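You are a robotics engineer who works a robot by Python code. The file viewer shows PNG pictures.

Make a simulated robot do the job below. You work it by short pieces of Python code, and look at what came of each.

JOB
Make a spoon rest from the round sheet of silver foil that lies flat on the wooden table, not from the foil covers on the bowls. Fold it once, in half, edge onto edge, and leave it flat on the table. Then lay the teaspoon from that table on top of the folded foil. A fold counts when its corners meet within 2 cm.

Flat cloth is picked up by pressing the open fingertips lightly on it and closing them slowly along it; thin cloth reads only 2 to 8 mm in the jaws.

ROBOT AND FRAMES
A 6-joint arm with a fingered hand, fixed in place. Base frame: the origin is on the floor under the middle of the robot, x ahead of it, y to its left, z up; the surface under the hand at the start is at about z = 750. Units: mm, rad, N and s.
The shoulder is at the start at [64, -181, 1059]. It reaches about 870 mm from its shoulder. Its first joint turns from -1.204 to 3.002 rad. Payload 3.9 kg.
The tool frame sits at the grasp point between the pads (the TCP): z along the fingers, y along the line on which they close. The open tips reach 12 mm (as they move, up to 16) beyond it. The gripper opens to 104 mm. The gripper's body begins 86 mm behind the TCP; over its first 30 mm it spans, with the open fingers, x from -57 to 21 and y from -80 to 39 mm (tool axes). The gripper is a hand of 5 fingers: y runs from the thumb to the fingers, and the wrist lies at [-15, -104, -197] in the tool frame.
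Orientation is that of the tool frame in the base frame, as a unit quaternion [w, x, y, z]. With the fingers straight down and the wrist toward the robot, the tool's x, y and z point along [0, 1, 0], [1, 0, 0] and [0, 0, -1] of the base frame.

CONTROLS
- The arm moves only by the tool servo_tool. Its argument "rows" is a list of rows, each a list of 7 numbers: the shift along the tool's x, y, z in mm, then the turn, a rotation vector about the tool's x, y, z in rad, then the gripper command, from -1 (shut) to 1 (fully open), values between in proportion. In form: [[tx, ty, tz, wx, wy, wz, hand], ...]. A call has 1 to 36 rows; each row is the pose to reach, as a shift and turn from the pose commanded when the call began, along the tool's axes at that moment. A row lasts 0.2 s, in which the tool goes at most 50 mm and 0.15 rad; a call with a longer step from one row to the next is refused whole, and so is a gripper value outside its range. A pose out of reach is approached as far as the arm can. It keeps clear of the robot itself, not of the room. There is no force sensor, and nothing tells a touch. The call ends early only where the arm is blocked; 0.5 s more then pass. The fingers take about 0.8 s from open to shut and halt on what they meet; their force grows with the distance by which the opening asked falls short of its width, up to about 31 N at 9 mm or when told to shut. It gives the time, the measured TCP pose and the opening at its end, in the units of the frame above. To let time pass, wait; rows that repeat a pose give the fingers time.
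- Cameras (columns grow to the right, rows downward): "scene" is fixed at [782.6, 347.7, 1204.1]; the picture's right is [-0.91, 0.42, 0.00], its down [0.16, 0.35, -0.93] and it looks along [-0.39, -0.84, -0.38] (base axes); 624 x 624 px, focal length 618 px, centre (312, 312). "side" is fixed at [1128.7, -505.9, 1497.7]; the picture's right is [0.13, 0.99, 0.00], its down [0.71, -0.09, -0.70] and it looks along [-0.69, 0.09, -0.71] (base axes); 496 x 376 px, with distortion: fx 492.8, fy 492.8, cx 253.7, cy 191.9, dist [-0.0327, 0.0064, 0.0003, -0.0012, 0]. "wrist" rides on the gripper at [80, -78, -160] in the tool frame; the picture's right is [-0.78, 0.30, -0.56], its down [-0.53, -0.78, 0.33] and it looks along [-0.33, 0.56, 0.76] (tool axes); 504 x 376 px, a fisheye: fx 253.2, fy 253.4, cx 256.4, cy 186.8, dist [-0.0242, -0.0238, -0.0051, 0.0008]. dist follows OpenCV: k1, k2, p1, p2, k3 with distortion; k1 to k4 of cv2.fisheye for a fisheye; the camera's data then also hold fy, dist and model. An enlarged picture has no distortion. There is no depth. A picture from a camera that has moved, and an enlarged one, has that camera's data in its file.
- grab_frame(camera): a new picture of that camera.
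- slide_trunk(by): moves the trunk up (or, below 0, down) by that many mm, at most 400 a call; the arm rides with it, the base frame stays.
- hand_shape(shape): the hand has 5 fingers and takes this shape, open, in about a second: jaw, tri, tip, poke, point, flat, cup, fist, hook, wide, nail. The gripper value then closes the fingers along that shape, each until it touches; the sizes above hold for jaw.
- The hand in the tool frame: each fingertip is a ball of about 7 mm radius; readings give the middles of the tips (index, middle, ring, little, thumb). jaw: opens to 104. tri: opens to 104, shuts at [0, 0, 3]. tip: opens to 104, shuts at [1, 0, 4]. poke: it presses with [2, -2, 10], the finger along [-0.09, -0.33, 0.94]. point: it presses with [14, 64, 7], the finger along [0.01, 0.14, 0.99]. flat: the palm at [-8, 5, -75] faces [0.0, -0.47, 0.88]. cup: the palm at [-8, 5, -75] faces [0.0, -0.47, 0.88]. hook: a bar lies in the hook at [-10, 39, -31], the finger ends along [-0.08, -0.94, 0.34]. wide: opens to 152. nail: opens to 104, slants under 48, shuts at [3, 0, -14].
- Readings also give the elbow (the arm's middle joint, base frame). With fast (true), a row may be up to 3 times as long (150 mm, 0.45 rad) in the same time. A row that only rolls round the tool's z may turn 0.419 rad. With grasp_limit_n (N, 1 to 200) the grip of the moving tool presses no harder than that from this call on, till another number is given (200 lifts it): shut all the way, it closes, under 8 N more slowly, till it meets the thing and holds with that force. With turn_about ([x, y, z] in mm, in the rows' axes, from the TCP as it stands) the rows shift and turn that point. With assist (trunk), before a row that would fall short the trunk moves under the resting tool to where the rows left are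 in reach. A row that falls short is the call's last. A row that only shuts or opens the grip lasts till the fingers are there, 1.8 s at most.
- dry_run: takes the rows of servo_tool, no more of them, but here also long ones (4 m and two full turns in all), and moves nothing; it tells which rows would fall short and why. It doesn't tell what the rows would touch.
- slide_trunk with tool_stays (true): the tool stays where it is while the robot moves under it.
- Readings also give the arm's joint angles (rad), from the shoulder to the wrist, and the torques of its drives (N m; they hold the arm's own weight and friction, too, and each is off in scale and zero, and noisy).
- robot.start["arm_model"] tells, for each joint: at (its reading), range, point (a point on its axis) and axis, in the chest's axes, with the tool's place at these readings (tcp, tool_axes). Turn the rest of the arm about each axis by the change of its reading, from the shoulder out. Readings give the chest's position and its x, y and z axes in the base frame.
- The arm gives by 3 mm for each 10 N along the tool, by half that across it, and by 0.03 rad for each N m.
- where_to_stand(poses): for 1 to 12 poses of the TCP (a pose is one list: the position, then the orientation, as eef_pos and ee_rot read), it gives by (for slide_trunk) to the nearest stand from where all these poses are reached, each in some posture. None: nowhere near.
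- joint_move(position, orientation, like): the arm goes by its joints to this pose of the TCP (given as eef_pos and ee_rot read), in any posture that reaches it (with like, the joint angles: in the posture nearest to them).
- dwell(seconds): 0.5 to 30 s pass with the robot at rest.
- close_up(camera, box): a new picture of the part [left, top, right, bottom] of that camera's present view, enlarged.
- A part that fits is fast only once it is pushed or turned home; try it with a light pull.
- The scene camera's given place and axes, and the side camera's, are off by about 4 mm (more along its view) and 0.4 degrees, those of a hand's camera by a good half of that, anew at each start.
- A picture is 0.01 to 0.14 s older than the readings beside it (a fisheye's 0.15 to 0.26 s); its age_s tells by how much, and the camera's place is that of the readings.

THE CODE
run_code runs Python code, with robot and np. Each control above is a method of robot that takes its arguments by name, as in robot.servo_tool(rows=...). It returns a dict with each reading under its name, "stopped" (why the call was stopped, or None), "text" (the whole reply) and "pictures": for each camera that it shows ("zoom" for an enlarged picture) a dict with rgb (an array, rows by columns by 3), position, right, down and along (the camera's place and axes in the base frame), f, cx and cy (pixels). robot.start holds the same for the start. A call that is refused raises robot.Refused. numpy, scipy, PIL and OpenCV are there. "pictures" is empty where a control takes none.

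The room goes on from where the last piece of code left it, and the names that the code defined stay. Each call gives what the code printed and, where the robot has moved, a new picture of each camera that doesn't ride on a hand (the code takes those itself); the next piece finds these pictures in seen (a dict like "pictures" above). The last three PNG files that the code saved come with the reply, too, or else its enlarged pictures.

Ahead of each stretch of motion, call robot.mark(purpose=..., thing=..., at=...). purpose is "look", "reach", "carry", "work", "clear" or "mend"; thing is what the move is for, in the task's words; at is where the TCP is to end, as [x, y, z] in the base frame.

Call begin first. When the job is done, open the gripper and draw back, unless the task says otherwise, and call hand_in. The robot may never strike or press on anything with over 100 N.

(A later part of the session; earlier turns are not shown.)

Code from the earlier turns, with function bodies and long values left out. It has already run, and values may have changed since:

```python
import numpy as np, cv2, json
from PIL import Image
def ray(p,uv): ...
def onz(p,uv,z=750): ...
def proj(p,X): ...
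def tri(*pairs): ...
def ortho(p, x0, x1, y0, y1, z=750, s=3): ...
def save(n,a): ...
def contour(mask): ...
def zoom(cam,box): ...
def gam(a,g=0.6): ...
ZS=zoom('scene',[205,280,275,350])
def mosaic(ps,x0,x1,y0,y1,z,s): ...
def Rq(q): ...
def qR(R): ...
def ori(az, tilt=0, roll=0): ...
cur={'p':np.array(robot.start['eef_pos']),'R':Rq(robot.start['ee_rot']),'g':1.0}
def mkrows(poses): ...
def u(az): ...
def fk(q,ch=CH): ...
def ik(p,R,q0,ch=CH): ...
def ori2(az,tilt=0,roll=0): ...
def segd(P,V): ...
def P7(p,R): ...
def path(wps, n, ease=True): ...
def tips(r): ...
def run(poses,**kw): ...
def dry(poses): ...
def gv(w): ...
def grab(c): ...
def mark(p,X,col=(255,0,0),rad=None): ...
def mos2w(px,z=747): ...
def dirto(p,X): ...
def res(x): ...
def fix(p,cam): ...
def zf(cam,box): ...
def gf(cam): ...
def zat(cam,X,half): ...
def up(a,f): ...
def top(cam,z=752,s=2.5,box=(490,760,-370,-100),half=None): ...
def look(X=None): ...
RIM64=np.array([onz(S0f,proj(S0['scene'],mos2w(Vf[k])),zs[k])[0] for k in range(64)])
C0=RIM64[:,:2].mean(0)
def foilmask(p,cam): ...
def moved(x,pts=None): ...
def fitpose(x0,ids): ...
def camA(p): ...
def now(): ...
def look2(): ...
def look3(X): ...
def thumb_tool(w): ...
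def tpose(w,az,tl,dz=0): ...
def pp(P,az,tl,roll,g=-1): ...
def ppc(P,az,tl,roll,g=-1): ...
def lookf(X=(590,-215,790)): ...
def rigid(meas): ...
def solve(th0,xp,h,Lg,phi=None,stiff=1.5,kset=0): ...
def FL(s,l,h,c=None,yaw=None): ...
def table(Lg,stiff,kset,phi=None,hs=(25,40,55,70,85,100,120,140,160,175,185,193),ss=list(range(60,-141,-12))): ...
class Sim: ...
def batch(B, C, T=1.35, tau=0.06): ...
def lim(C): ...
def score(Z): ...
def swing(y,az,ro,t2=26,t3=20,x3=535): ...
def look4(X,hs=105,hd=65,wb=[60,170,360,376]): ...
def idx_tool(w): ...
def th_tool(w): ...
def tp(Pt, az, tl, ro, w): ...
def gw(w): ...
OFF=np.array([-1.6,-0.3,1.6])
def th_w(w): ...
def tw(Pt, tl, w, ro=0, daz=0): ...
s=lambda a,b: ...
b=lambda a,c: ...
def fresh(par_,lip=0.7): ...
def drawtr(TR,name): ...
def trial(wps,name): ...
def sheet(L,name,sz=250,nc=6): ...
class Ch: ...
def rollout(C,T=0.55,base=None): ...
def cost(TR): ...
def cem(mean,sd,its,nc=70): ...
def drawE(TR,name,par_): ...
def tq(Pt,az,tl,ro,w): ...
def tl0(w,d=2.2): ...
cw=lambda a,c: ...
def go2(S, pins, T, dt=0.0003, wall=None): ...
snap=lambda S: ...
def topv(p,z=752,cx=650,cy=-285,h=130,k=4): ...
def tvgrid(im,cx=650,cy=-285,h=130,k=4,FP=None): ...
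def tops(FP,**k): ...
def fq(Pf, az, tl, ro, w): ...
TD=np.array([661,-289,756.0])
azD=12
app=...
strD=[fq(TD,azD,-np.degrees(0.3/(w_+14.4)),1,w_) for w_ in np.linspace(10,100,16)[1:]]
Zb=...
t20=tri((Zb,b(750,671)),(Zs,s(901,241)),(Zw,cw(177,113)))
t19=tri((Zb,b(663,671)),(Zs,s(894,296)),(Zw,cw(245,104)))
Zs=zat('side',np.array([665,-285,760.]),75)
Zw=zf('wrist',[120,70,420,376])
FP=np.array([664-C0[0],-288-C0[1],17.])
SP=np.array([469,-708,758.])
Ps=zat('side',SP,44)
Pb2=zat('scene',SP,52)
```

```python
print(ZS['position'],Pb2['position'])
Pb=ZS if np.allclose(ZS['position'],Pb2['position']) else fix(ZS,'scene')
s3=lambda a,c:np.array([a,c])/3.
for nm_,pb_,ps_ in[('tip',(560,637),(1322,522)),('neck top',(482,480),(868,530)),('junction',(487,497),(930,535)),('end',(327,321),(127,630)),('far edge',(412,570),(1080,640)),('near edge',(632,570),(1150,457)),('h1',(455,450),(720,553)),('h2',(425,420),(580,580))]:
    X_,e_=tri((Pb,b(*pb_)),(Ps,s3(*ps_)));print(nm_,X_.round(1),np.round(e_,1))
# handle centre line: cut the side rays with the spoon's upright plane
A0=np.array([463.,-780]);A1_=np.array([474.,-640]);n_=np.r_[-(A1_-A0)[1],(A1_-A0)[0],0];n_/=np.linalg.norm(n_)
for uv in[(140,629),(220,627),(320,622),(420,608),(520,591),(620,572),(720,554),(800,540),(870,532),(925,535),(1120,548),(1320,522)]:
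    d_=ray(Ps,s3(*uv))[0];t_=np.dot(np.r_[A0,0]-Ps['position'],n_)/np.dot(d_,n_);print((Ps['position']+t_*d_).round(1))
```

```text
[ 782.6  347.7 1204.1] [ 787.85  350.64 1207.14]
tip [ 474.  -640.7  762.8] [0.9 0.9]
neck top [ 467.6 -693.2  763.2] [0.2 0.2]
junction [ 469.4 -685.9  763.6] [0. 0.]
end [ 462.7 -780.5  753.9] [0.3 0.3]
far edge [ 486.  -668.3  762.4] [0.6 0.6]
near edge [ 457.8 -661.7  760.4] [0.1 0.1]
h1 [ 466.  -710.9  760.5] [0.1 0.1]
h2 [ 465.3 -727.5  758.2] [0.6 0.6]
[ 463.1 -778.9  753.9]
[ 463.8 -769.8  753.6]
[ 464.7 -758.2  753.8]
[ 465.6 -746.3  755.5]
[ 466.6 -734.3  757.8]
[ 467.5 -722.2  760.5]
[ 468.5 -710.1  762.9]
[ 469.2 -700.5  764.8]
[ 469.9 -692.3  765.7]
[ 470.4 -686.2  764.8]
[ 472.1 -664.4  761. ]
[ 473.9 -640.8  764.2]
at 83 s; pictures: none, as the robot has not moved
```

```python
RS=ori(-4.5,0,2)
GS=np.array([468.3,-703,762.])  # pinch point on the handle
def pinchpose(X,R,w): return (np.array(X,float)-OFF-R.apply([0,0,3.4]),R,gw(w))
p0_=cur['p'].copy()
wp=[(p0_+[0,-1,16],cur['R'],gw(100)),(p0_+[-12,-45,50],ori(9,0,1),gw(85)),(np.array([545,-490,822.]),ori(2,0,1),gw(50)),pinchpose(GS+[14,45,45],RS,28),pinchpose(GS+[0,2,24],RS,28)]
P_=path(wp,18);print(np.round([p_[0] for p_ in P_]))
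if dry(P_+[pinchpose(GS,RS,28)]):
    robot.mark(purpose='reach',thing='teaspoon',at=[float(v) for v in pinchpose(GS,RS,28)[0]])
    r=run(P_,grasp_limit_n=5)
    Pw=gf('wrist');print(proj(Pw,GS));Pw=zf('wrist',[190,110,340,260]);Ps=zat('side',SP+[0,0,15],48);Pb=zat('scene',SP+[0,0,15],52)
    save('a.png',up(gam(Pb['rgb'],0.8),1.6));save('b.png',up(gam(Ps['rgb']),2.2));save('c.png',up(gam(Pw['rgb'],0.8),2))
```

```text
[[ 607. -301.  768.]
 [ 606. -304.  782.]
 [ 603. -316.  795.]
 [ 597. -337.  806.]
 [ 589. -364.  814.]
 [ 580. -394.  819.]
 [ 569. -424.  821.]
 [ 558. -456.  822.]
 [ 546. -489.  822.]
 [ 533. -522.  823.]
 [ 521. -555.  824.]
 [ 509. -586.  823.]
 [ 499. -615.  820.]
 [ 490. -641.  815.]
 [ 482. -662.  807.]
 [ 477. -680.  799.]
 [ 473. -693.  792.]
 [ 470. -701.  788.]]
every row is in reach
stopped None t 87.9 pos [466.3, -698.8, 789.0] err [-3.59  2.02  1.2 ] roterr [ 0.24 -0.06 -0.04] w 29.0
 tips [[6.4, 20.4, 3.5], [-10.8, 21.1, 4.6], [-26.9, 22.5, 0.1], [-41.5, 24.3, -12.3], [-0.3, -21.8, 2.9]]
 tips base [[487.1, -693.9, 785.6], [486.5, -711.0, 784.0], [486.6, -727.3, 787.9], [444.5, -697.3, 786.2]]
 tq [6.96, 18.74, 0.21, 3.35, -0.61, 0.58, -0.23] chest [26.6, -5.4, 1067.0]
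[[237.81 238.21]]
at 88 s; pictures: scene, side, a.png, b.png, c.png
```

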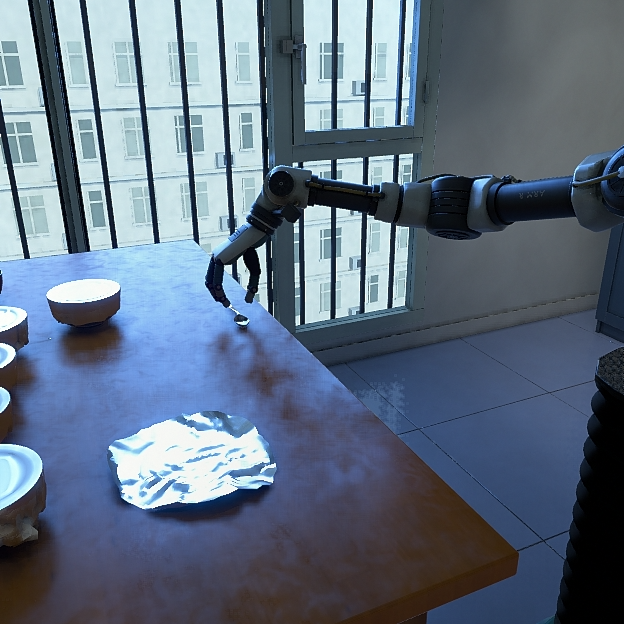

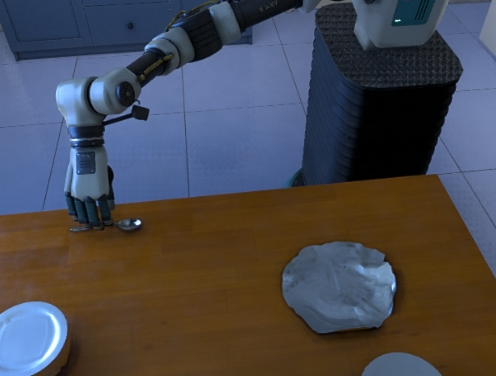

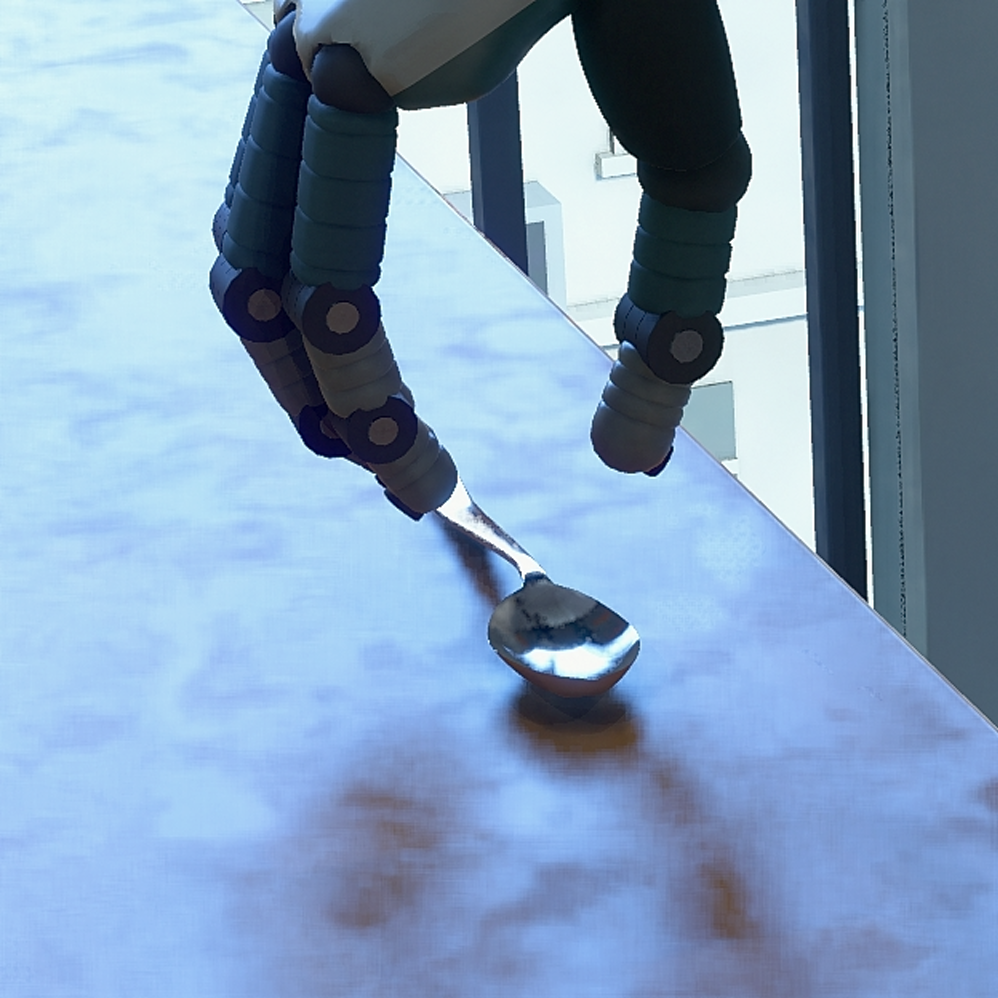

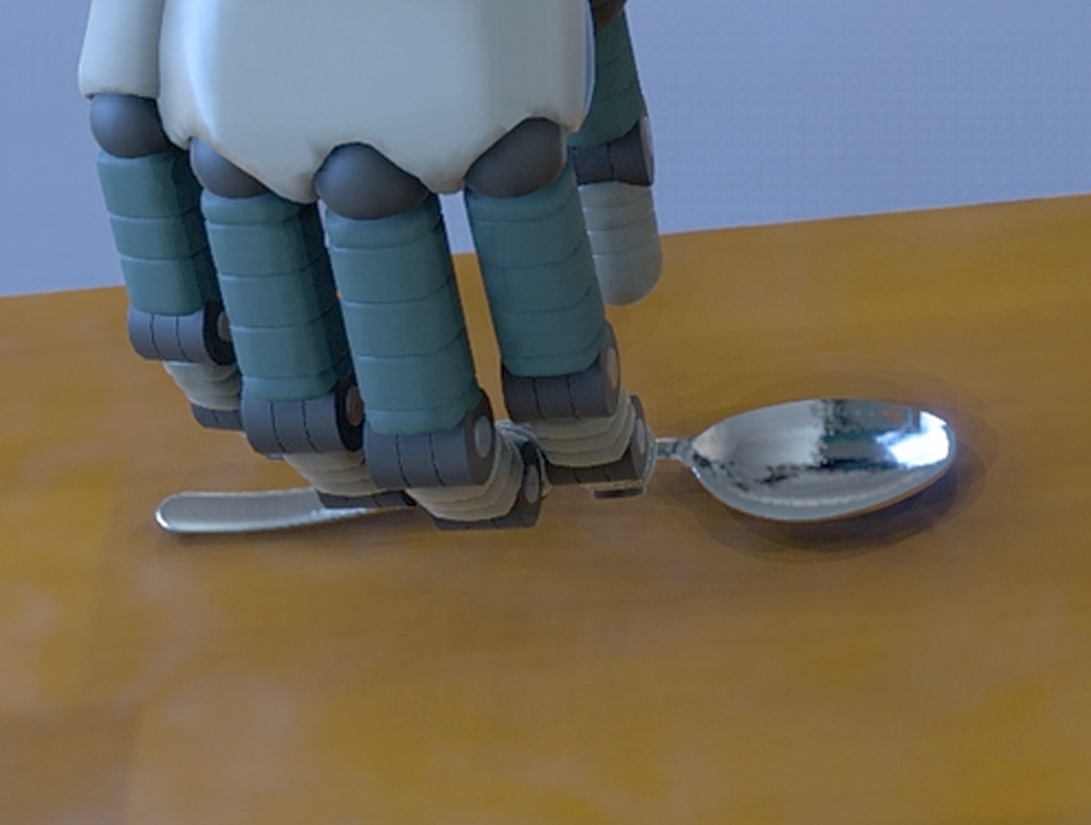

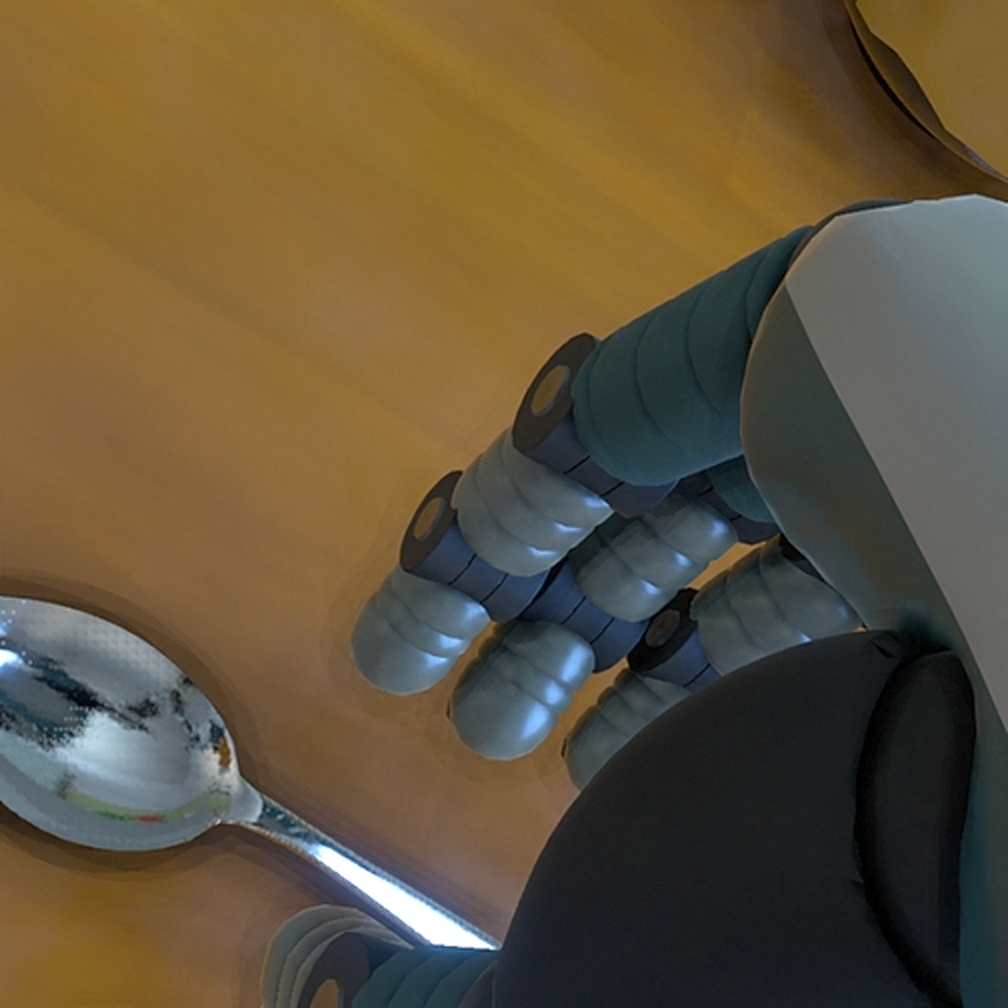

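```python
tt=tips(r)
print('index',tri((Pb,b(424,478)),(Pw,cw(403,640))),tt[0])
print('thumb',tri((Pb,b(630,435)),(Ps,s(620,266))),tt[4])
print('junction',tri((Pb,b(540,586)),(Ps,s(692,452)),(Pw,cw(232,800))),tri((Pb,b(540,586)),(Pw,cw(232,800))))
for uv in[(300,838),(350,868),(400,900),(460,937)]:
    print([onz(Pw,cw(*uv)[None],z_)[0].round(1) for z_ in(760,764)])
print(proj(Pb,tt[[0,4]])*1.6,proj(Pw,tt[[0,1]])*2,proj(Ps,tt[4])*2.2)
print(proj(Pb,[GS,GS+[0,0,2]])*1.6,proj(Pw,[GS,GS+[0,0,2]])*2)
Fb=zat('scene',np.array([664,-291,760.]),105);Fs=zat('side',np.array([664,-291,760.]),70)
save('a.png',up(gam(Fb['rgb'],0.8),1.6));save('b.png',up(gam(Fs['rgb']),2.2))
```

```text
index (array([ 488.47, -695.29,  785.75]), [0.1932648605836786, 0.193264860583739]) [ 487.13 -693.89  785.63]
thumb (array([ 446.51, -694.93,  787.85]), [0.24318657501880084, 0.24318657501858468]) [ 444.54 -697.31  786.18]
junction (array([ 468.4 , -687.47,  762.4 ]), [0.36162599565776077, 1.108883553013838, 1.0265311075251693]) (array([ 468.36, -688.68,  761.97]), [0.048722451467745474, 0.048722451467770635])
[array([ 468.3, -700.3,  760. ]), array([ 466.7, -698.7,  764. ])]
[array([ 467.4, -708.7,  760. ]), array([ 465.9, -706.9,  764. ])]
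[array([ 466.3, -717.4,  760. ]), array([ 464.8, -715.4,  764. ])]
[array([ 465., -728.,  760.]), array([ 463.6, -725.7,  764. ])]
[[433.58 480.97]
 [635.08 438.95]] [[392.24 643.48]
 [491.77 708.03]] [[608.59 264.27]]
[[517.73 561.59]
 [517.2  552.27]] [[323.77 842.69]
 [330.83 839.88]]
at 88 s; pictures: a.png, b.png
```

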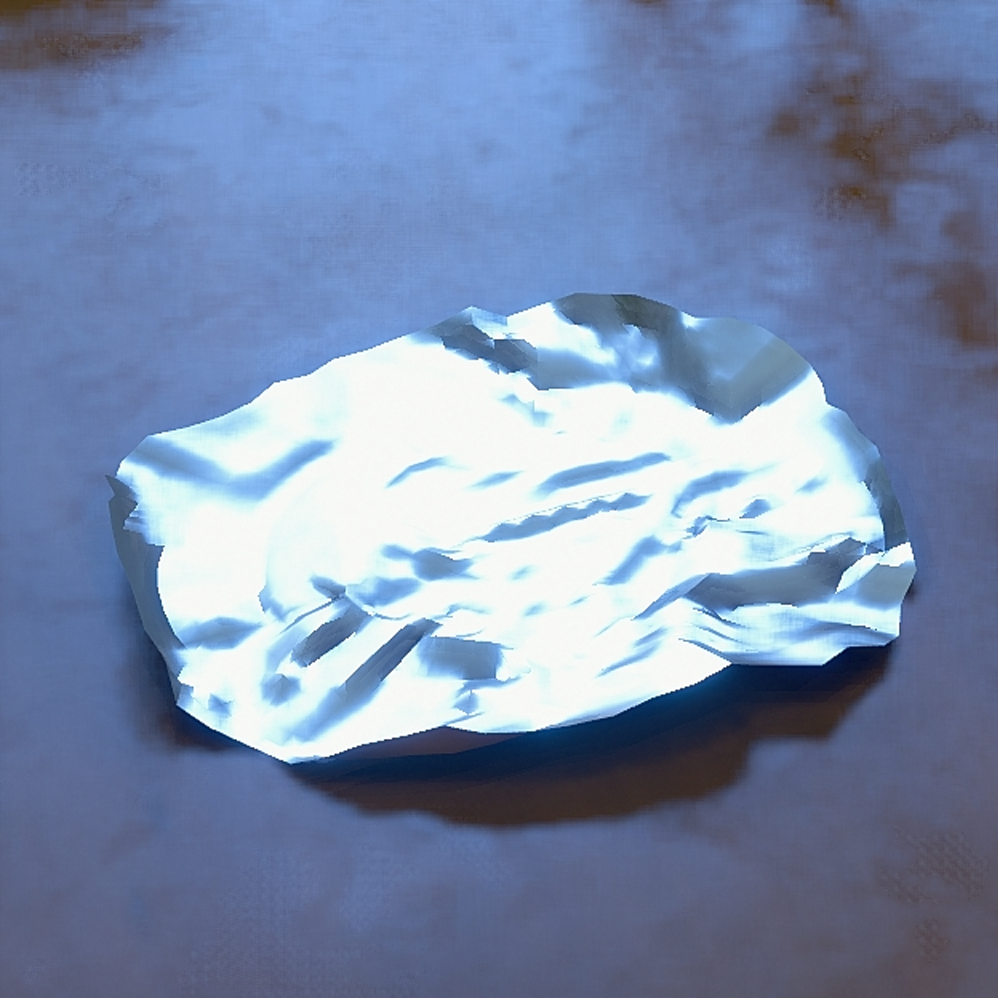

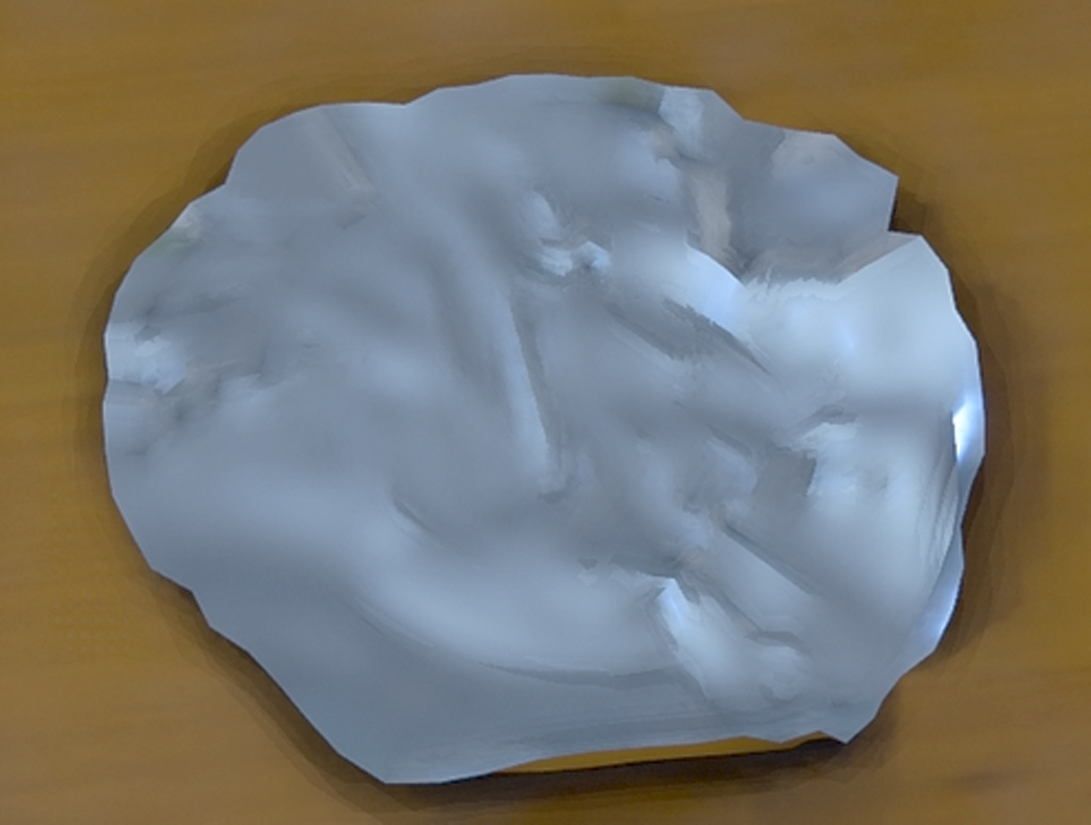

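```python
p1=cur['p']+[0,-2.5,-24]
P_=path([(p1,RS,gw(28))],5)+[(p1,RS,gw(28))]
r=run(P_,grasp_limit_n=5);tt=tips(r)
if r['stopped'] is None and abs(tt[0,2]-761.6)<1.6:
    r=run([(p1,RS,-1.0)]*3,grasp_limit_n=5)
def lookS(X):
    Pw=zf('wrist',[170,130,320,280]);Ps=zat('side',X,48);Pb=zat('scene',X,52)
    save('a.png',up(gam(Pb['rgb'],0.8),1.6));save('b.png',up(gam(Ps['rgb']),2.2));save('c.png',up(gam(Pw['rgb'],0.8),2));return Pb,Ps,Pw
Pb,Ps,Pw=lookS(SP+[0,0,10])
```

```text
stopped None t 89.1 pos [469.4, -701.8, 764.6] err [-0.49  1.52  0.8 ] roterr [ 0.25  0.1  -0.04] w 29.0
 tips [[6.4, 20.4, 3.5], [-10.8, 21.1, 4.6], [-26.9, 22.5, 0.1], [-41.5, 24.3, -12.3], [-0.3, -21.8, 2.9]]
 tips base [[490.2, -696.9, 761.2], [489.6, -714.0, 759.5], [489.7, -730.3, 763.4], [447.6, -700.3, 761.8]]
 tq [6.88, 18.76, 0.34, 4.05, -0.55, 0.7, -0.26] chest [26.9, -5.4, 1067.0]
stopped None t 91.1 pos [469.4, -701.8, 764.7] err [-0.49  1.52  0.9 ] roterr [ 0.33  0.01 -0.2 ] w 0.2
 tips [[6.2, 5.7, 4.1], [-10.9, 5.5, 4.1], [-27.3, 0.9, -0.6], [-42.9, 1.7, -11.5], [1.4, -10.3, 3.0]]
 tips base [[475.5, -695.9, 760.8], [474.1, -712.9, 760.2], [468.3, -729.1, 764.3], [459.2, -699.5, 761.8]]
 tq [6.35, 19.03, 0.49, 4.42, -0.56, 0.55, -0.17] chest [26.8, -5.4, 1067.0]
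at 91 s; pictures: scene, side, a.png, b.png, c.png
```

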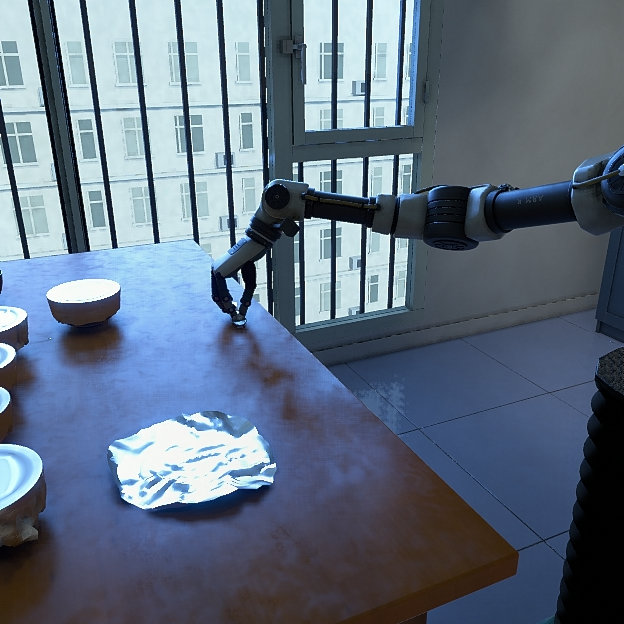

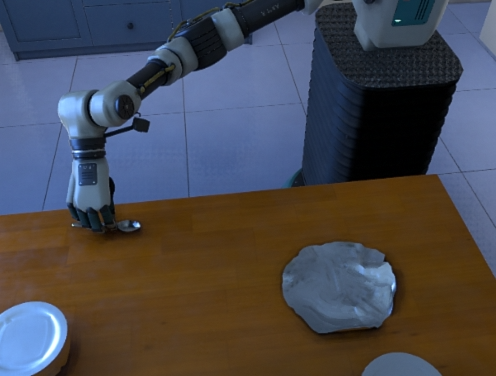

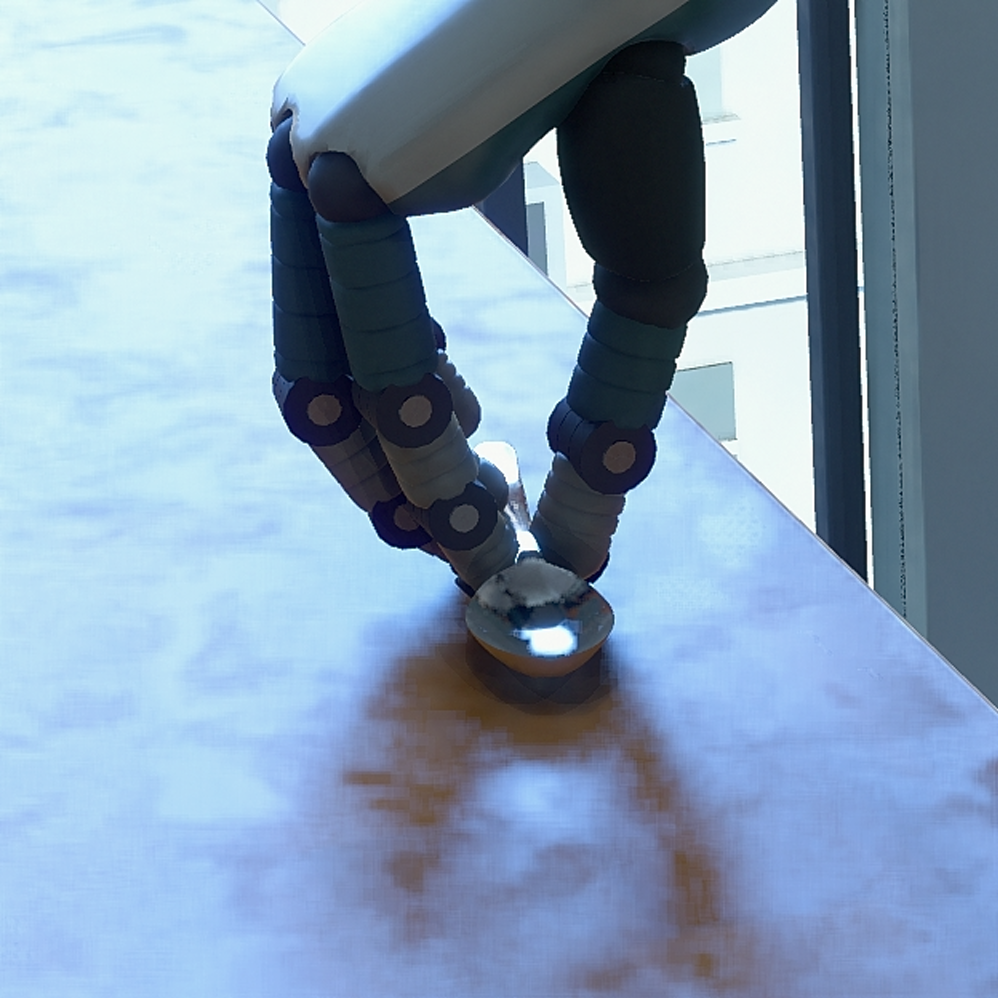

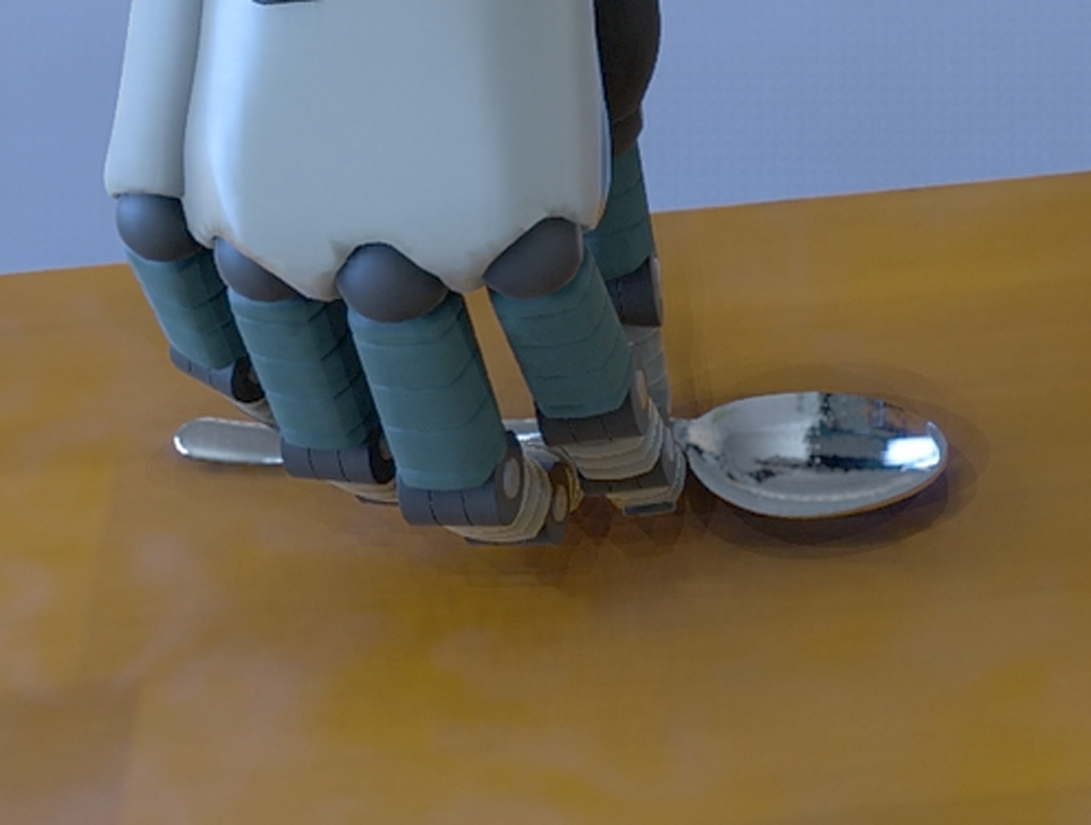

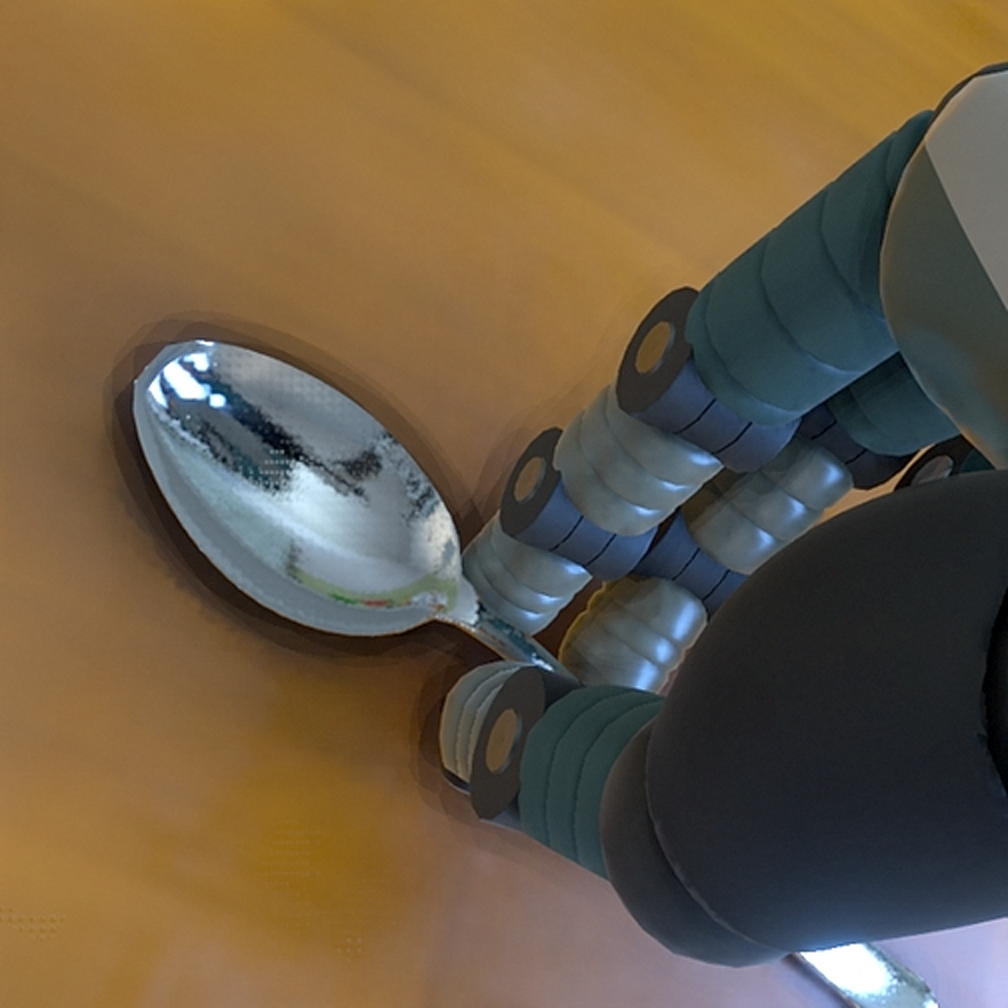

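```python
print('end',tri((Pb,b(496,442)),(Ps,s(174,440))))
print('tip',tri((Pb,b(545,657)),(Ps,s(946,455)),(Pw,cw(150,360))))
print('junction',tri((Pb,b(533,562)),(Ps,s(686,436)),(Pw,cw(455,598))))
print('neck',tri((Pb,b(527,548)),(Pw,cw(510,640))))
Z_=zf('scene',[215,295,265,345]);save('a.png',up(gam(Z_['rgb'],0.6),1.6))
Z_=zf('wrist',[225,200,285,260]);save('c.png',up(gam(Z_['rgb'],0.7),2))
```

```text
end (array([ 449.34, -778.98,  752.8 ]), [0.758902033159278, 0.758902033159311])
tip (array([ 481.42, -643.2 ,  762.93]), [0.9052655827702625, 0.9943873516714195, 0.7978270078770603])
junction (array([ 470.55, -687.42,  763.69]), [0.40402423513331304, 0.5887351869782249, 0.4869029933242297])
neck (array([ 468.78, -696.33,  763.41]), [0.31749292263511525, 0.31749292263526163])
at 91 s; pictures: a.png, c.png
```

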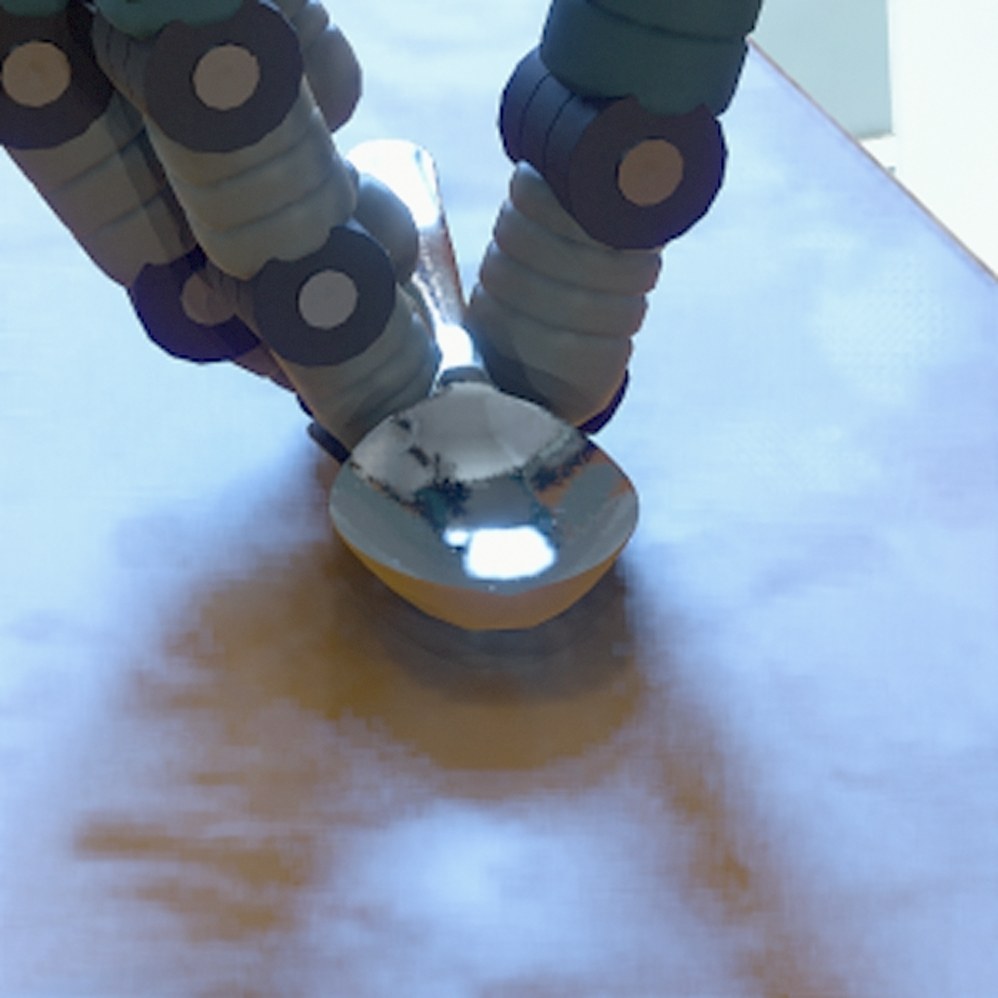

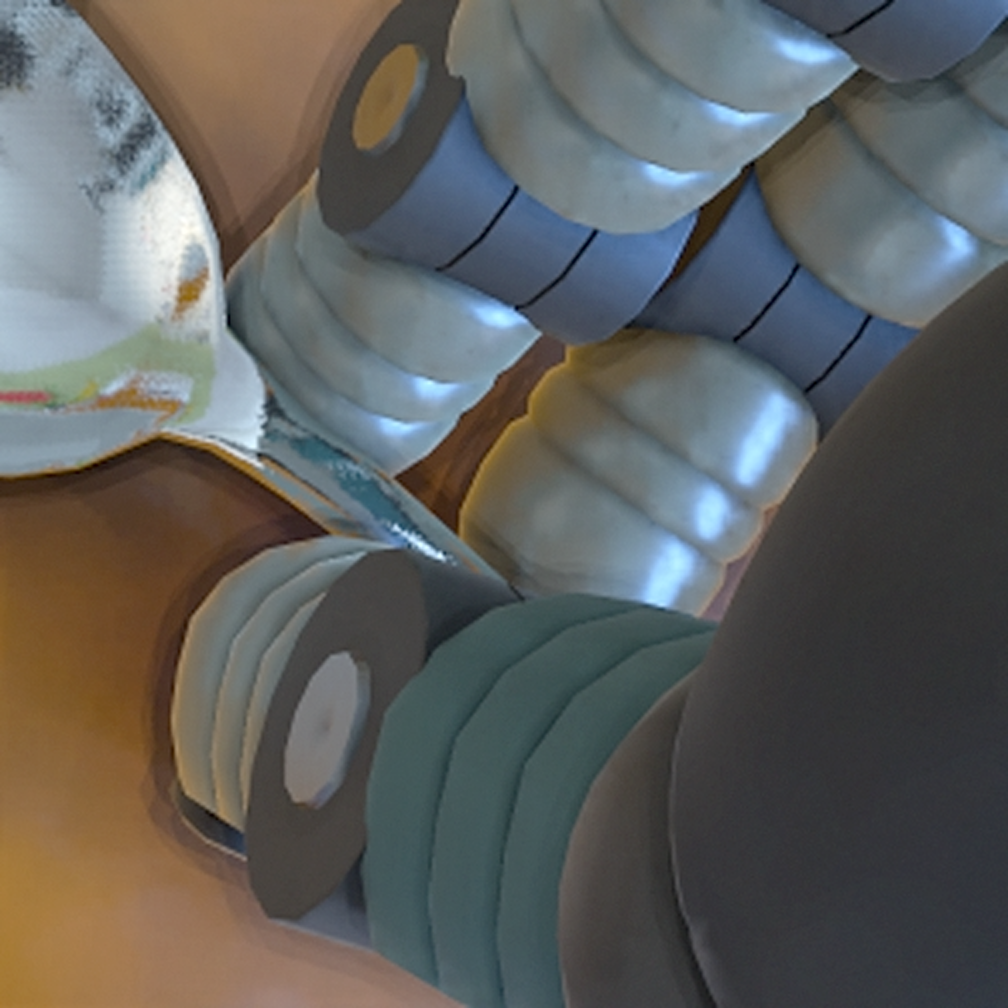

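```python
an_=np.degrees(np.unwrap(np.arctan2(RIM64[:,1]-C0[1],RIM64[:,0]-C0[0])));print(np.round(np.diff(an_),1))
prs_={20:((826,665),(897,177)),19:((732,665),(889,231)),22:((899,637),(833,135)),33:((827,403),(408,104)),39:((700,318),(226,183)),25:((915,570),(710,90)),5:((178,706),(846,742)),58:((118,470),(386,782)),53:((253,397),(191,590)),52:((272,383),(152,568)),37:((770,330),(262,128)),36:((800,355),(312,106))}
M_={}
for k_,(pb_,ps_) in prs_.items():
    X_,e_=tri((Fb,b(*pb_)),(Fs,s(*ps_)));print(k_,X_.round(1),np.round(e_[0],1));M_[k_]=X_
FP=rigid({k_:M_[k_] for k_ in(20,19,22,33,39,53,52)})
Image.fromarray(tvgrid(topv(Fs,cx=665,z=757),FP=FP,cx=665)).save('a.png');Image.fromarray(tvgrid(topv(Fb,cx=665,z=757),FP=FP,cx=665)).save('b.png')
Z_=zat('scene',np.array([755,-290,765.]),52);save('c.png',up(Z_['rgb'],1.6));Hb=Z_
```

```text
[5.7 5.8 5.7 5.8 5.8 5.5 5.5 5.5 6.  5.6 5.6 5.9 5.4 5.9 5.2 5.6 5.7 5.4 5.5 5.5 5.6 5.6 5.2 5.7 5.6 4.7 6.6 5.6 4.7 5.5 6.  5.5 5.6 5.1 6.  5.8 5.5 5.4 5.5
 5.6 6.9 5.3 5.1 5.7 5.4 5.9 5.5 5.2 6.3 5.5 5.6 5.8 6.1 6.1 5.6 5.  6.1 6.  5.1 5.7 5.7 6.3 5.6]
20 [ 611.2 -191.1  762. ] 0.4
19 [ 630.2 -199.1  764.4] 1.5
22 [ 590.8 -199.8  755.9] 1.9
33 [ 571.2 -301.2  758. ] 0.2
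39 [ 591.6 -351.   762.1] 0.5
25 [ 575.1 -225.5  755.1] 0.1
5 [ 751.8 -247.4  757.1] 0.0
58 [ 750.9 -347.6  760.7] 1.0
53 [ 706.  -378.5  757.8] 7.6
52 [ 699.3 -385.8  756.7] 8.0
37 [ 575.1 -338.7  760.6] 0.7
36 [ 570.3 -325.1  759.6] 0.1
pose [ 36.49 -54.51  18.  ] centre [ 660.25 -292.13] 6.700397407843184
at 91 s; pictures: a.png, b.png, c.png
```

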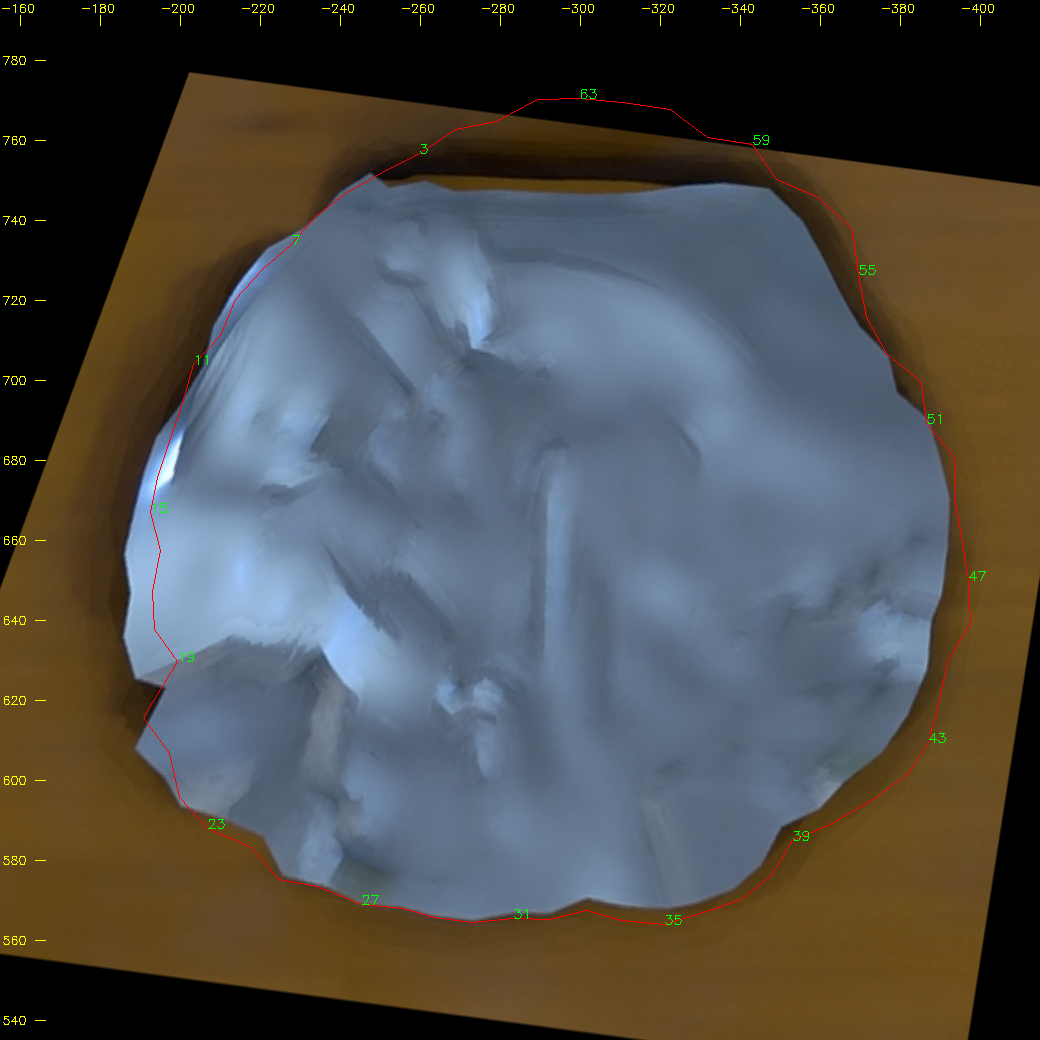

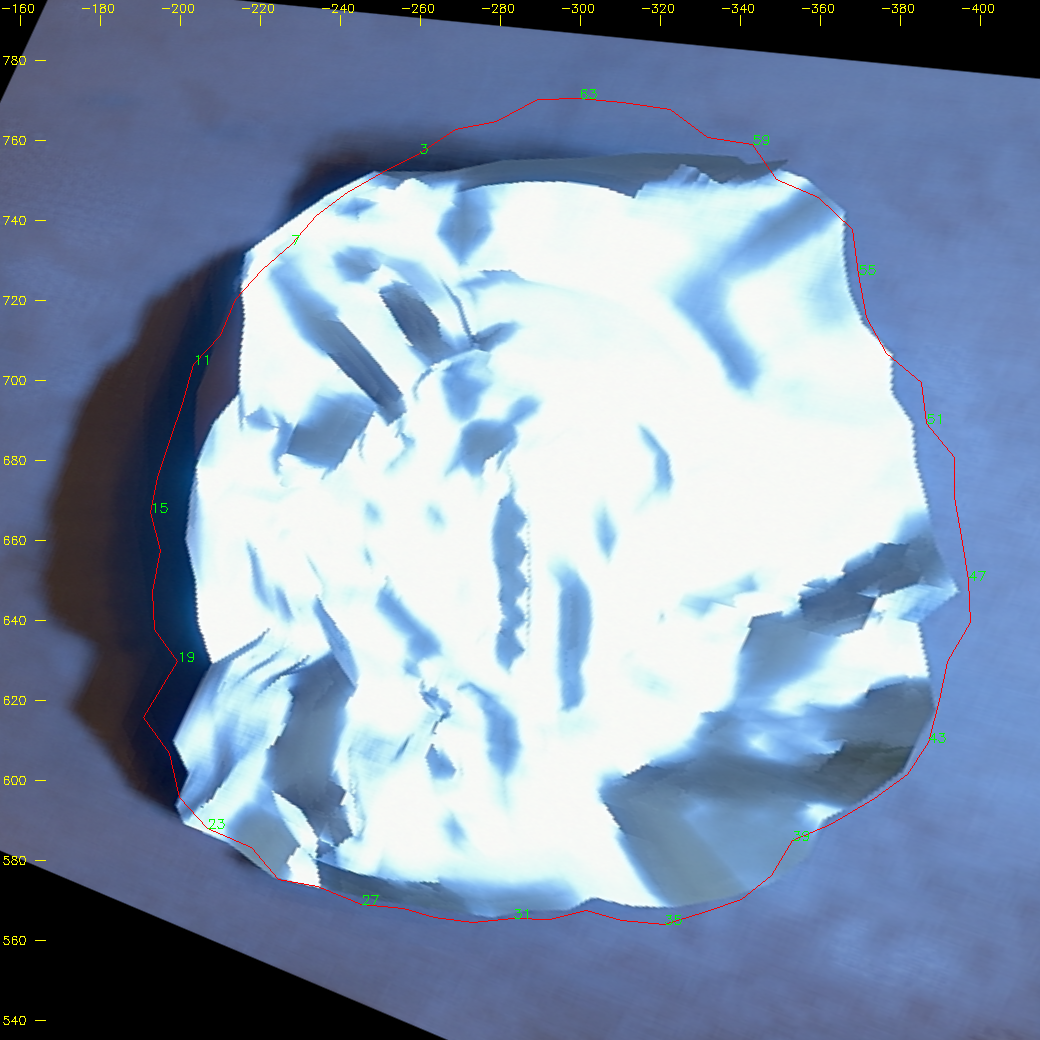

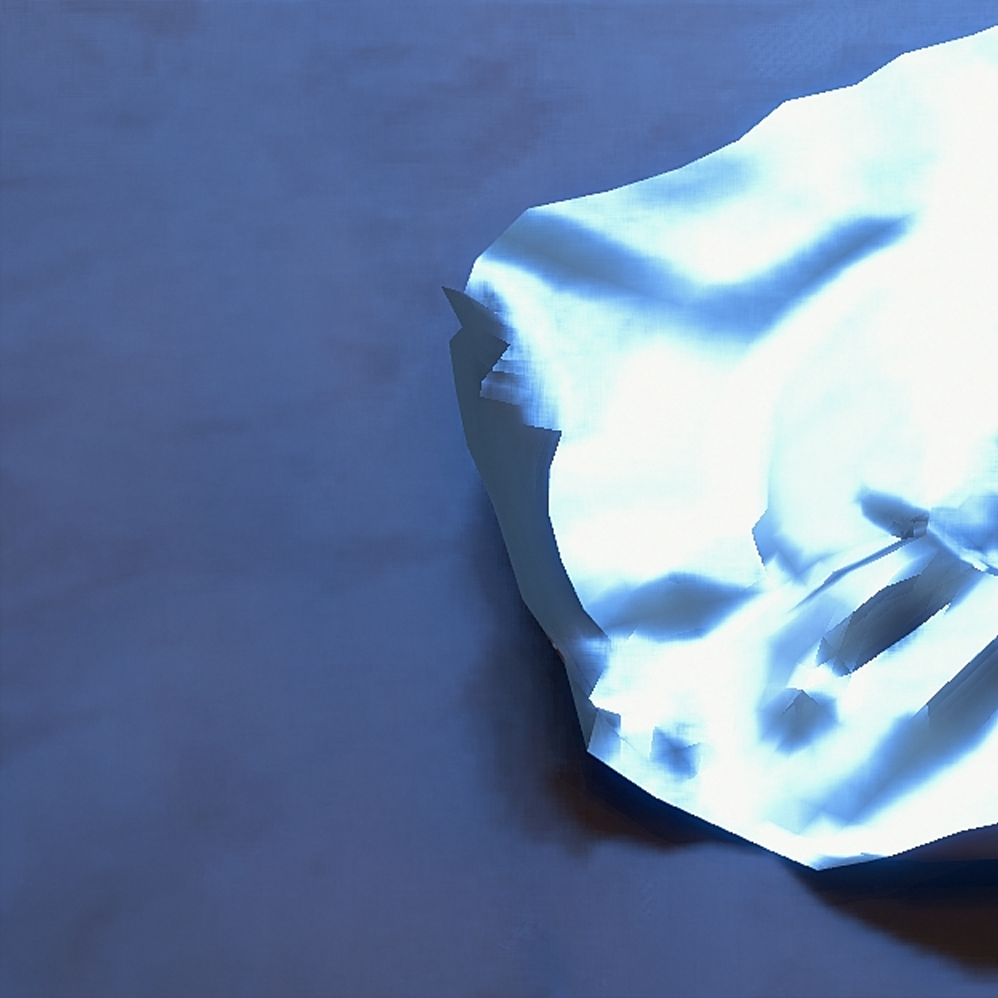

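```python
def tiles(cam,cs,half):
    return [zat(cam,np.array([x,y,756.]),half) for x,y in cs]
def mosT(ps,z=755,cx=660,cy=-291,h=115,k=5):
    n=2*h*k;yy=cy+h-(np.arange(n)+.5)/k;xx=cx+h-(np.arange(n)+.5)/k;X,Y=np.meshgrid(xx,yy,indexing='ij');Pn=np.c_[X.ravel(),Y.ravel(),np.full(X.size,z)]
    out=np.zeros((n,n,3));best=np.full((n,n),-1e9)
    for p in ps:
        uv=proj(p,Pn).reshape(n,n,2).astype(np.float32);H,W_=p['rgb'].shape[:2];m=np.minimum(np.minimum(uv[...,0],W_-uv[...,0]),np.minimum(uv[...,1],H-uv[...,1]))
        im=cv2.remap(p['rgb'],uv[...,0],uv[...,1],cv2.INTER_CUBIC);s_=m>best;out[s_]=im[s_];best=np.maximum(best,m)
    return out
cs=[(660+a,-291+c) for a in(-52,52) for c in(-52,52)]
Ts=tiles('side',cs,41);Tb=tiles('scene',cs,52)
Ms=mosT(Ts);Mb=mosT(Tb)
def enh(M,s1=1.6,s2=9,g=14):
    G=M.mean(2).astype(np.float32);return np.clip(128+g*(cv2.GaussianBlur(G,(0,0),s1)-cv2.GaussianBlur(G,(0,0),s2)),0,255).astype(np.uint8)
Image.fromarray(enh(Ms,1.8,6,30)).save('a.png');Image.fromarray(Mb.astype(np.uint8)).save('b.png')
```

```text
at 91 s; pictures: a.png, b.png
```

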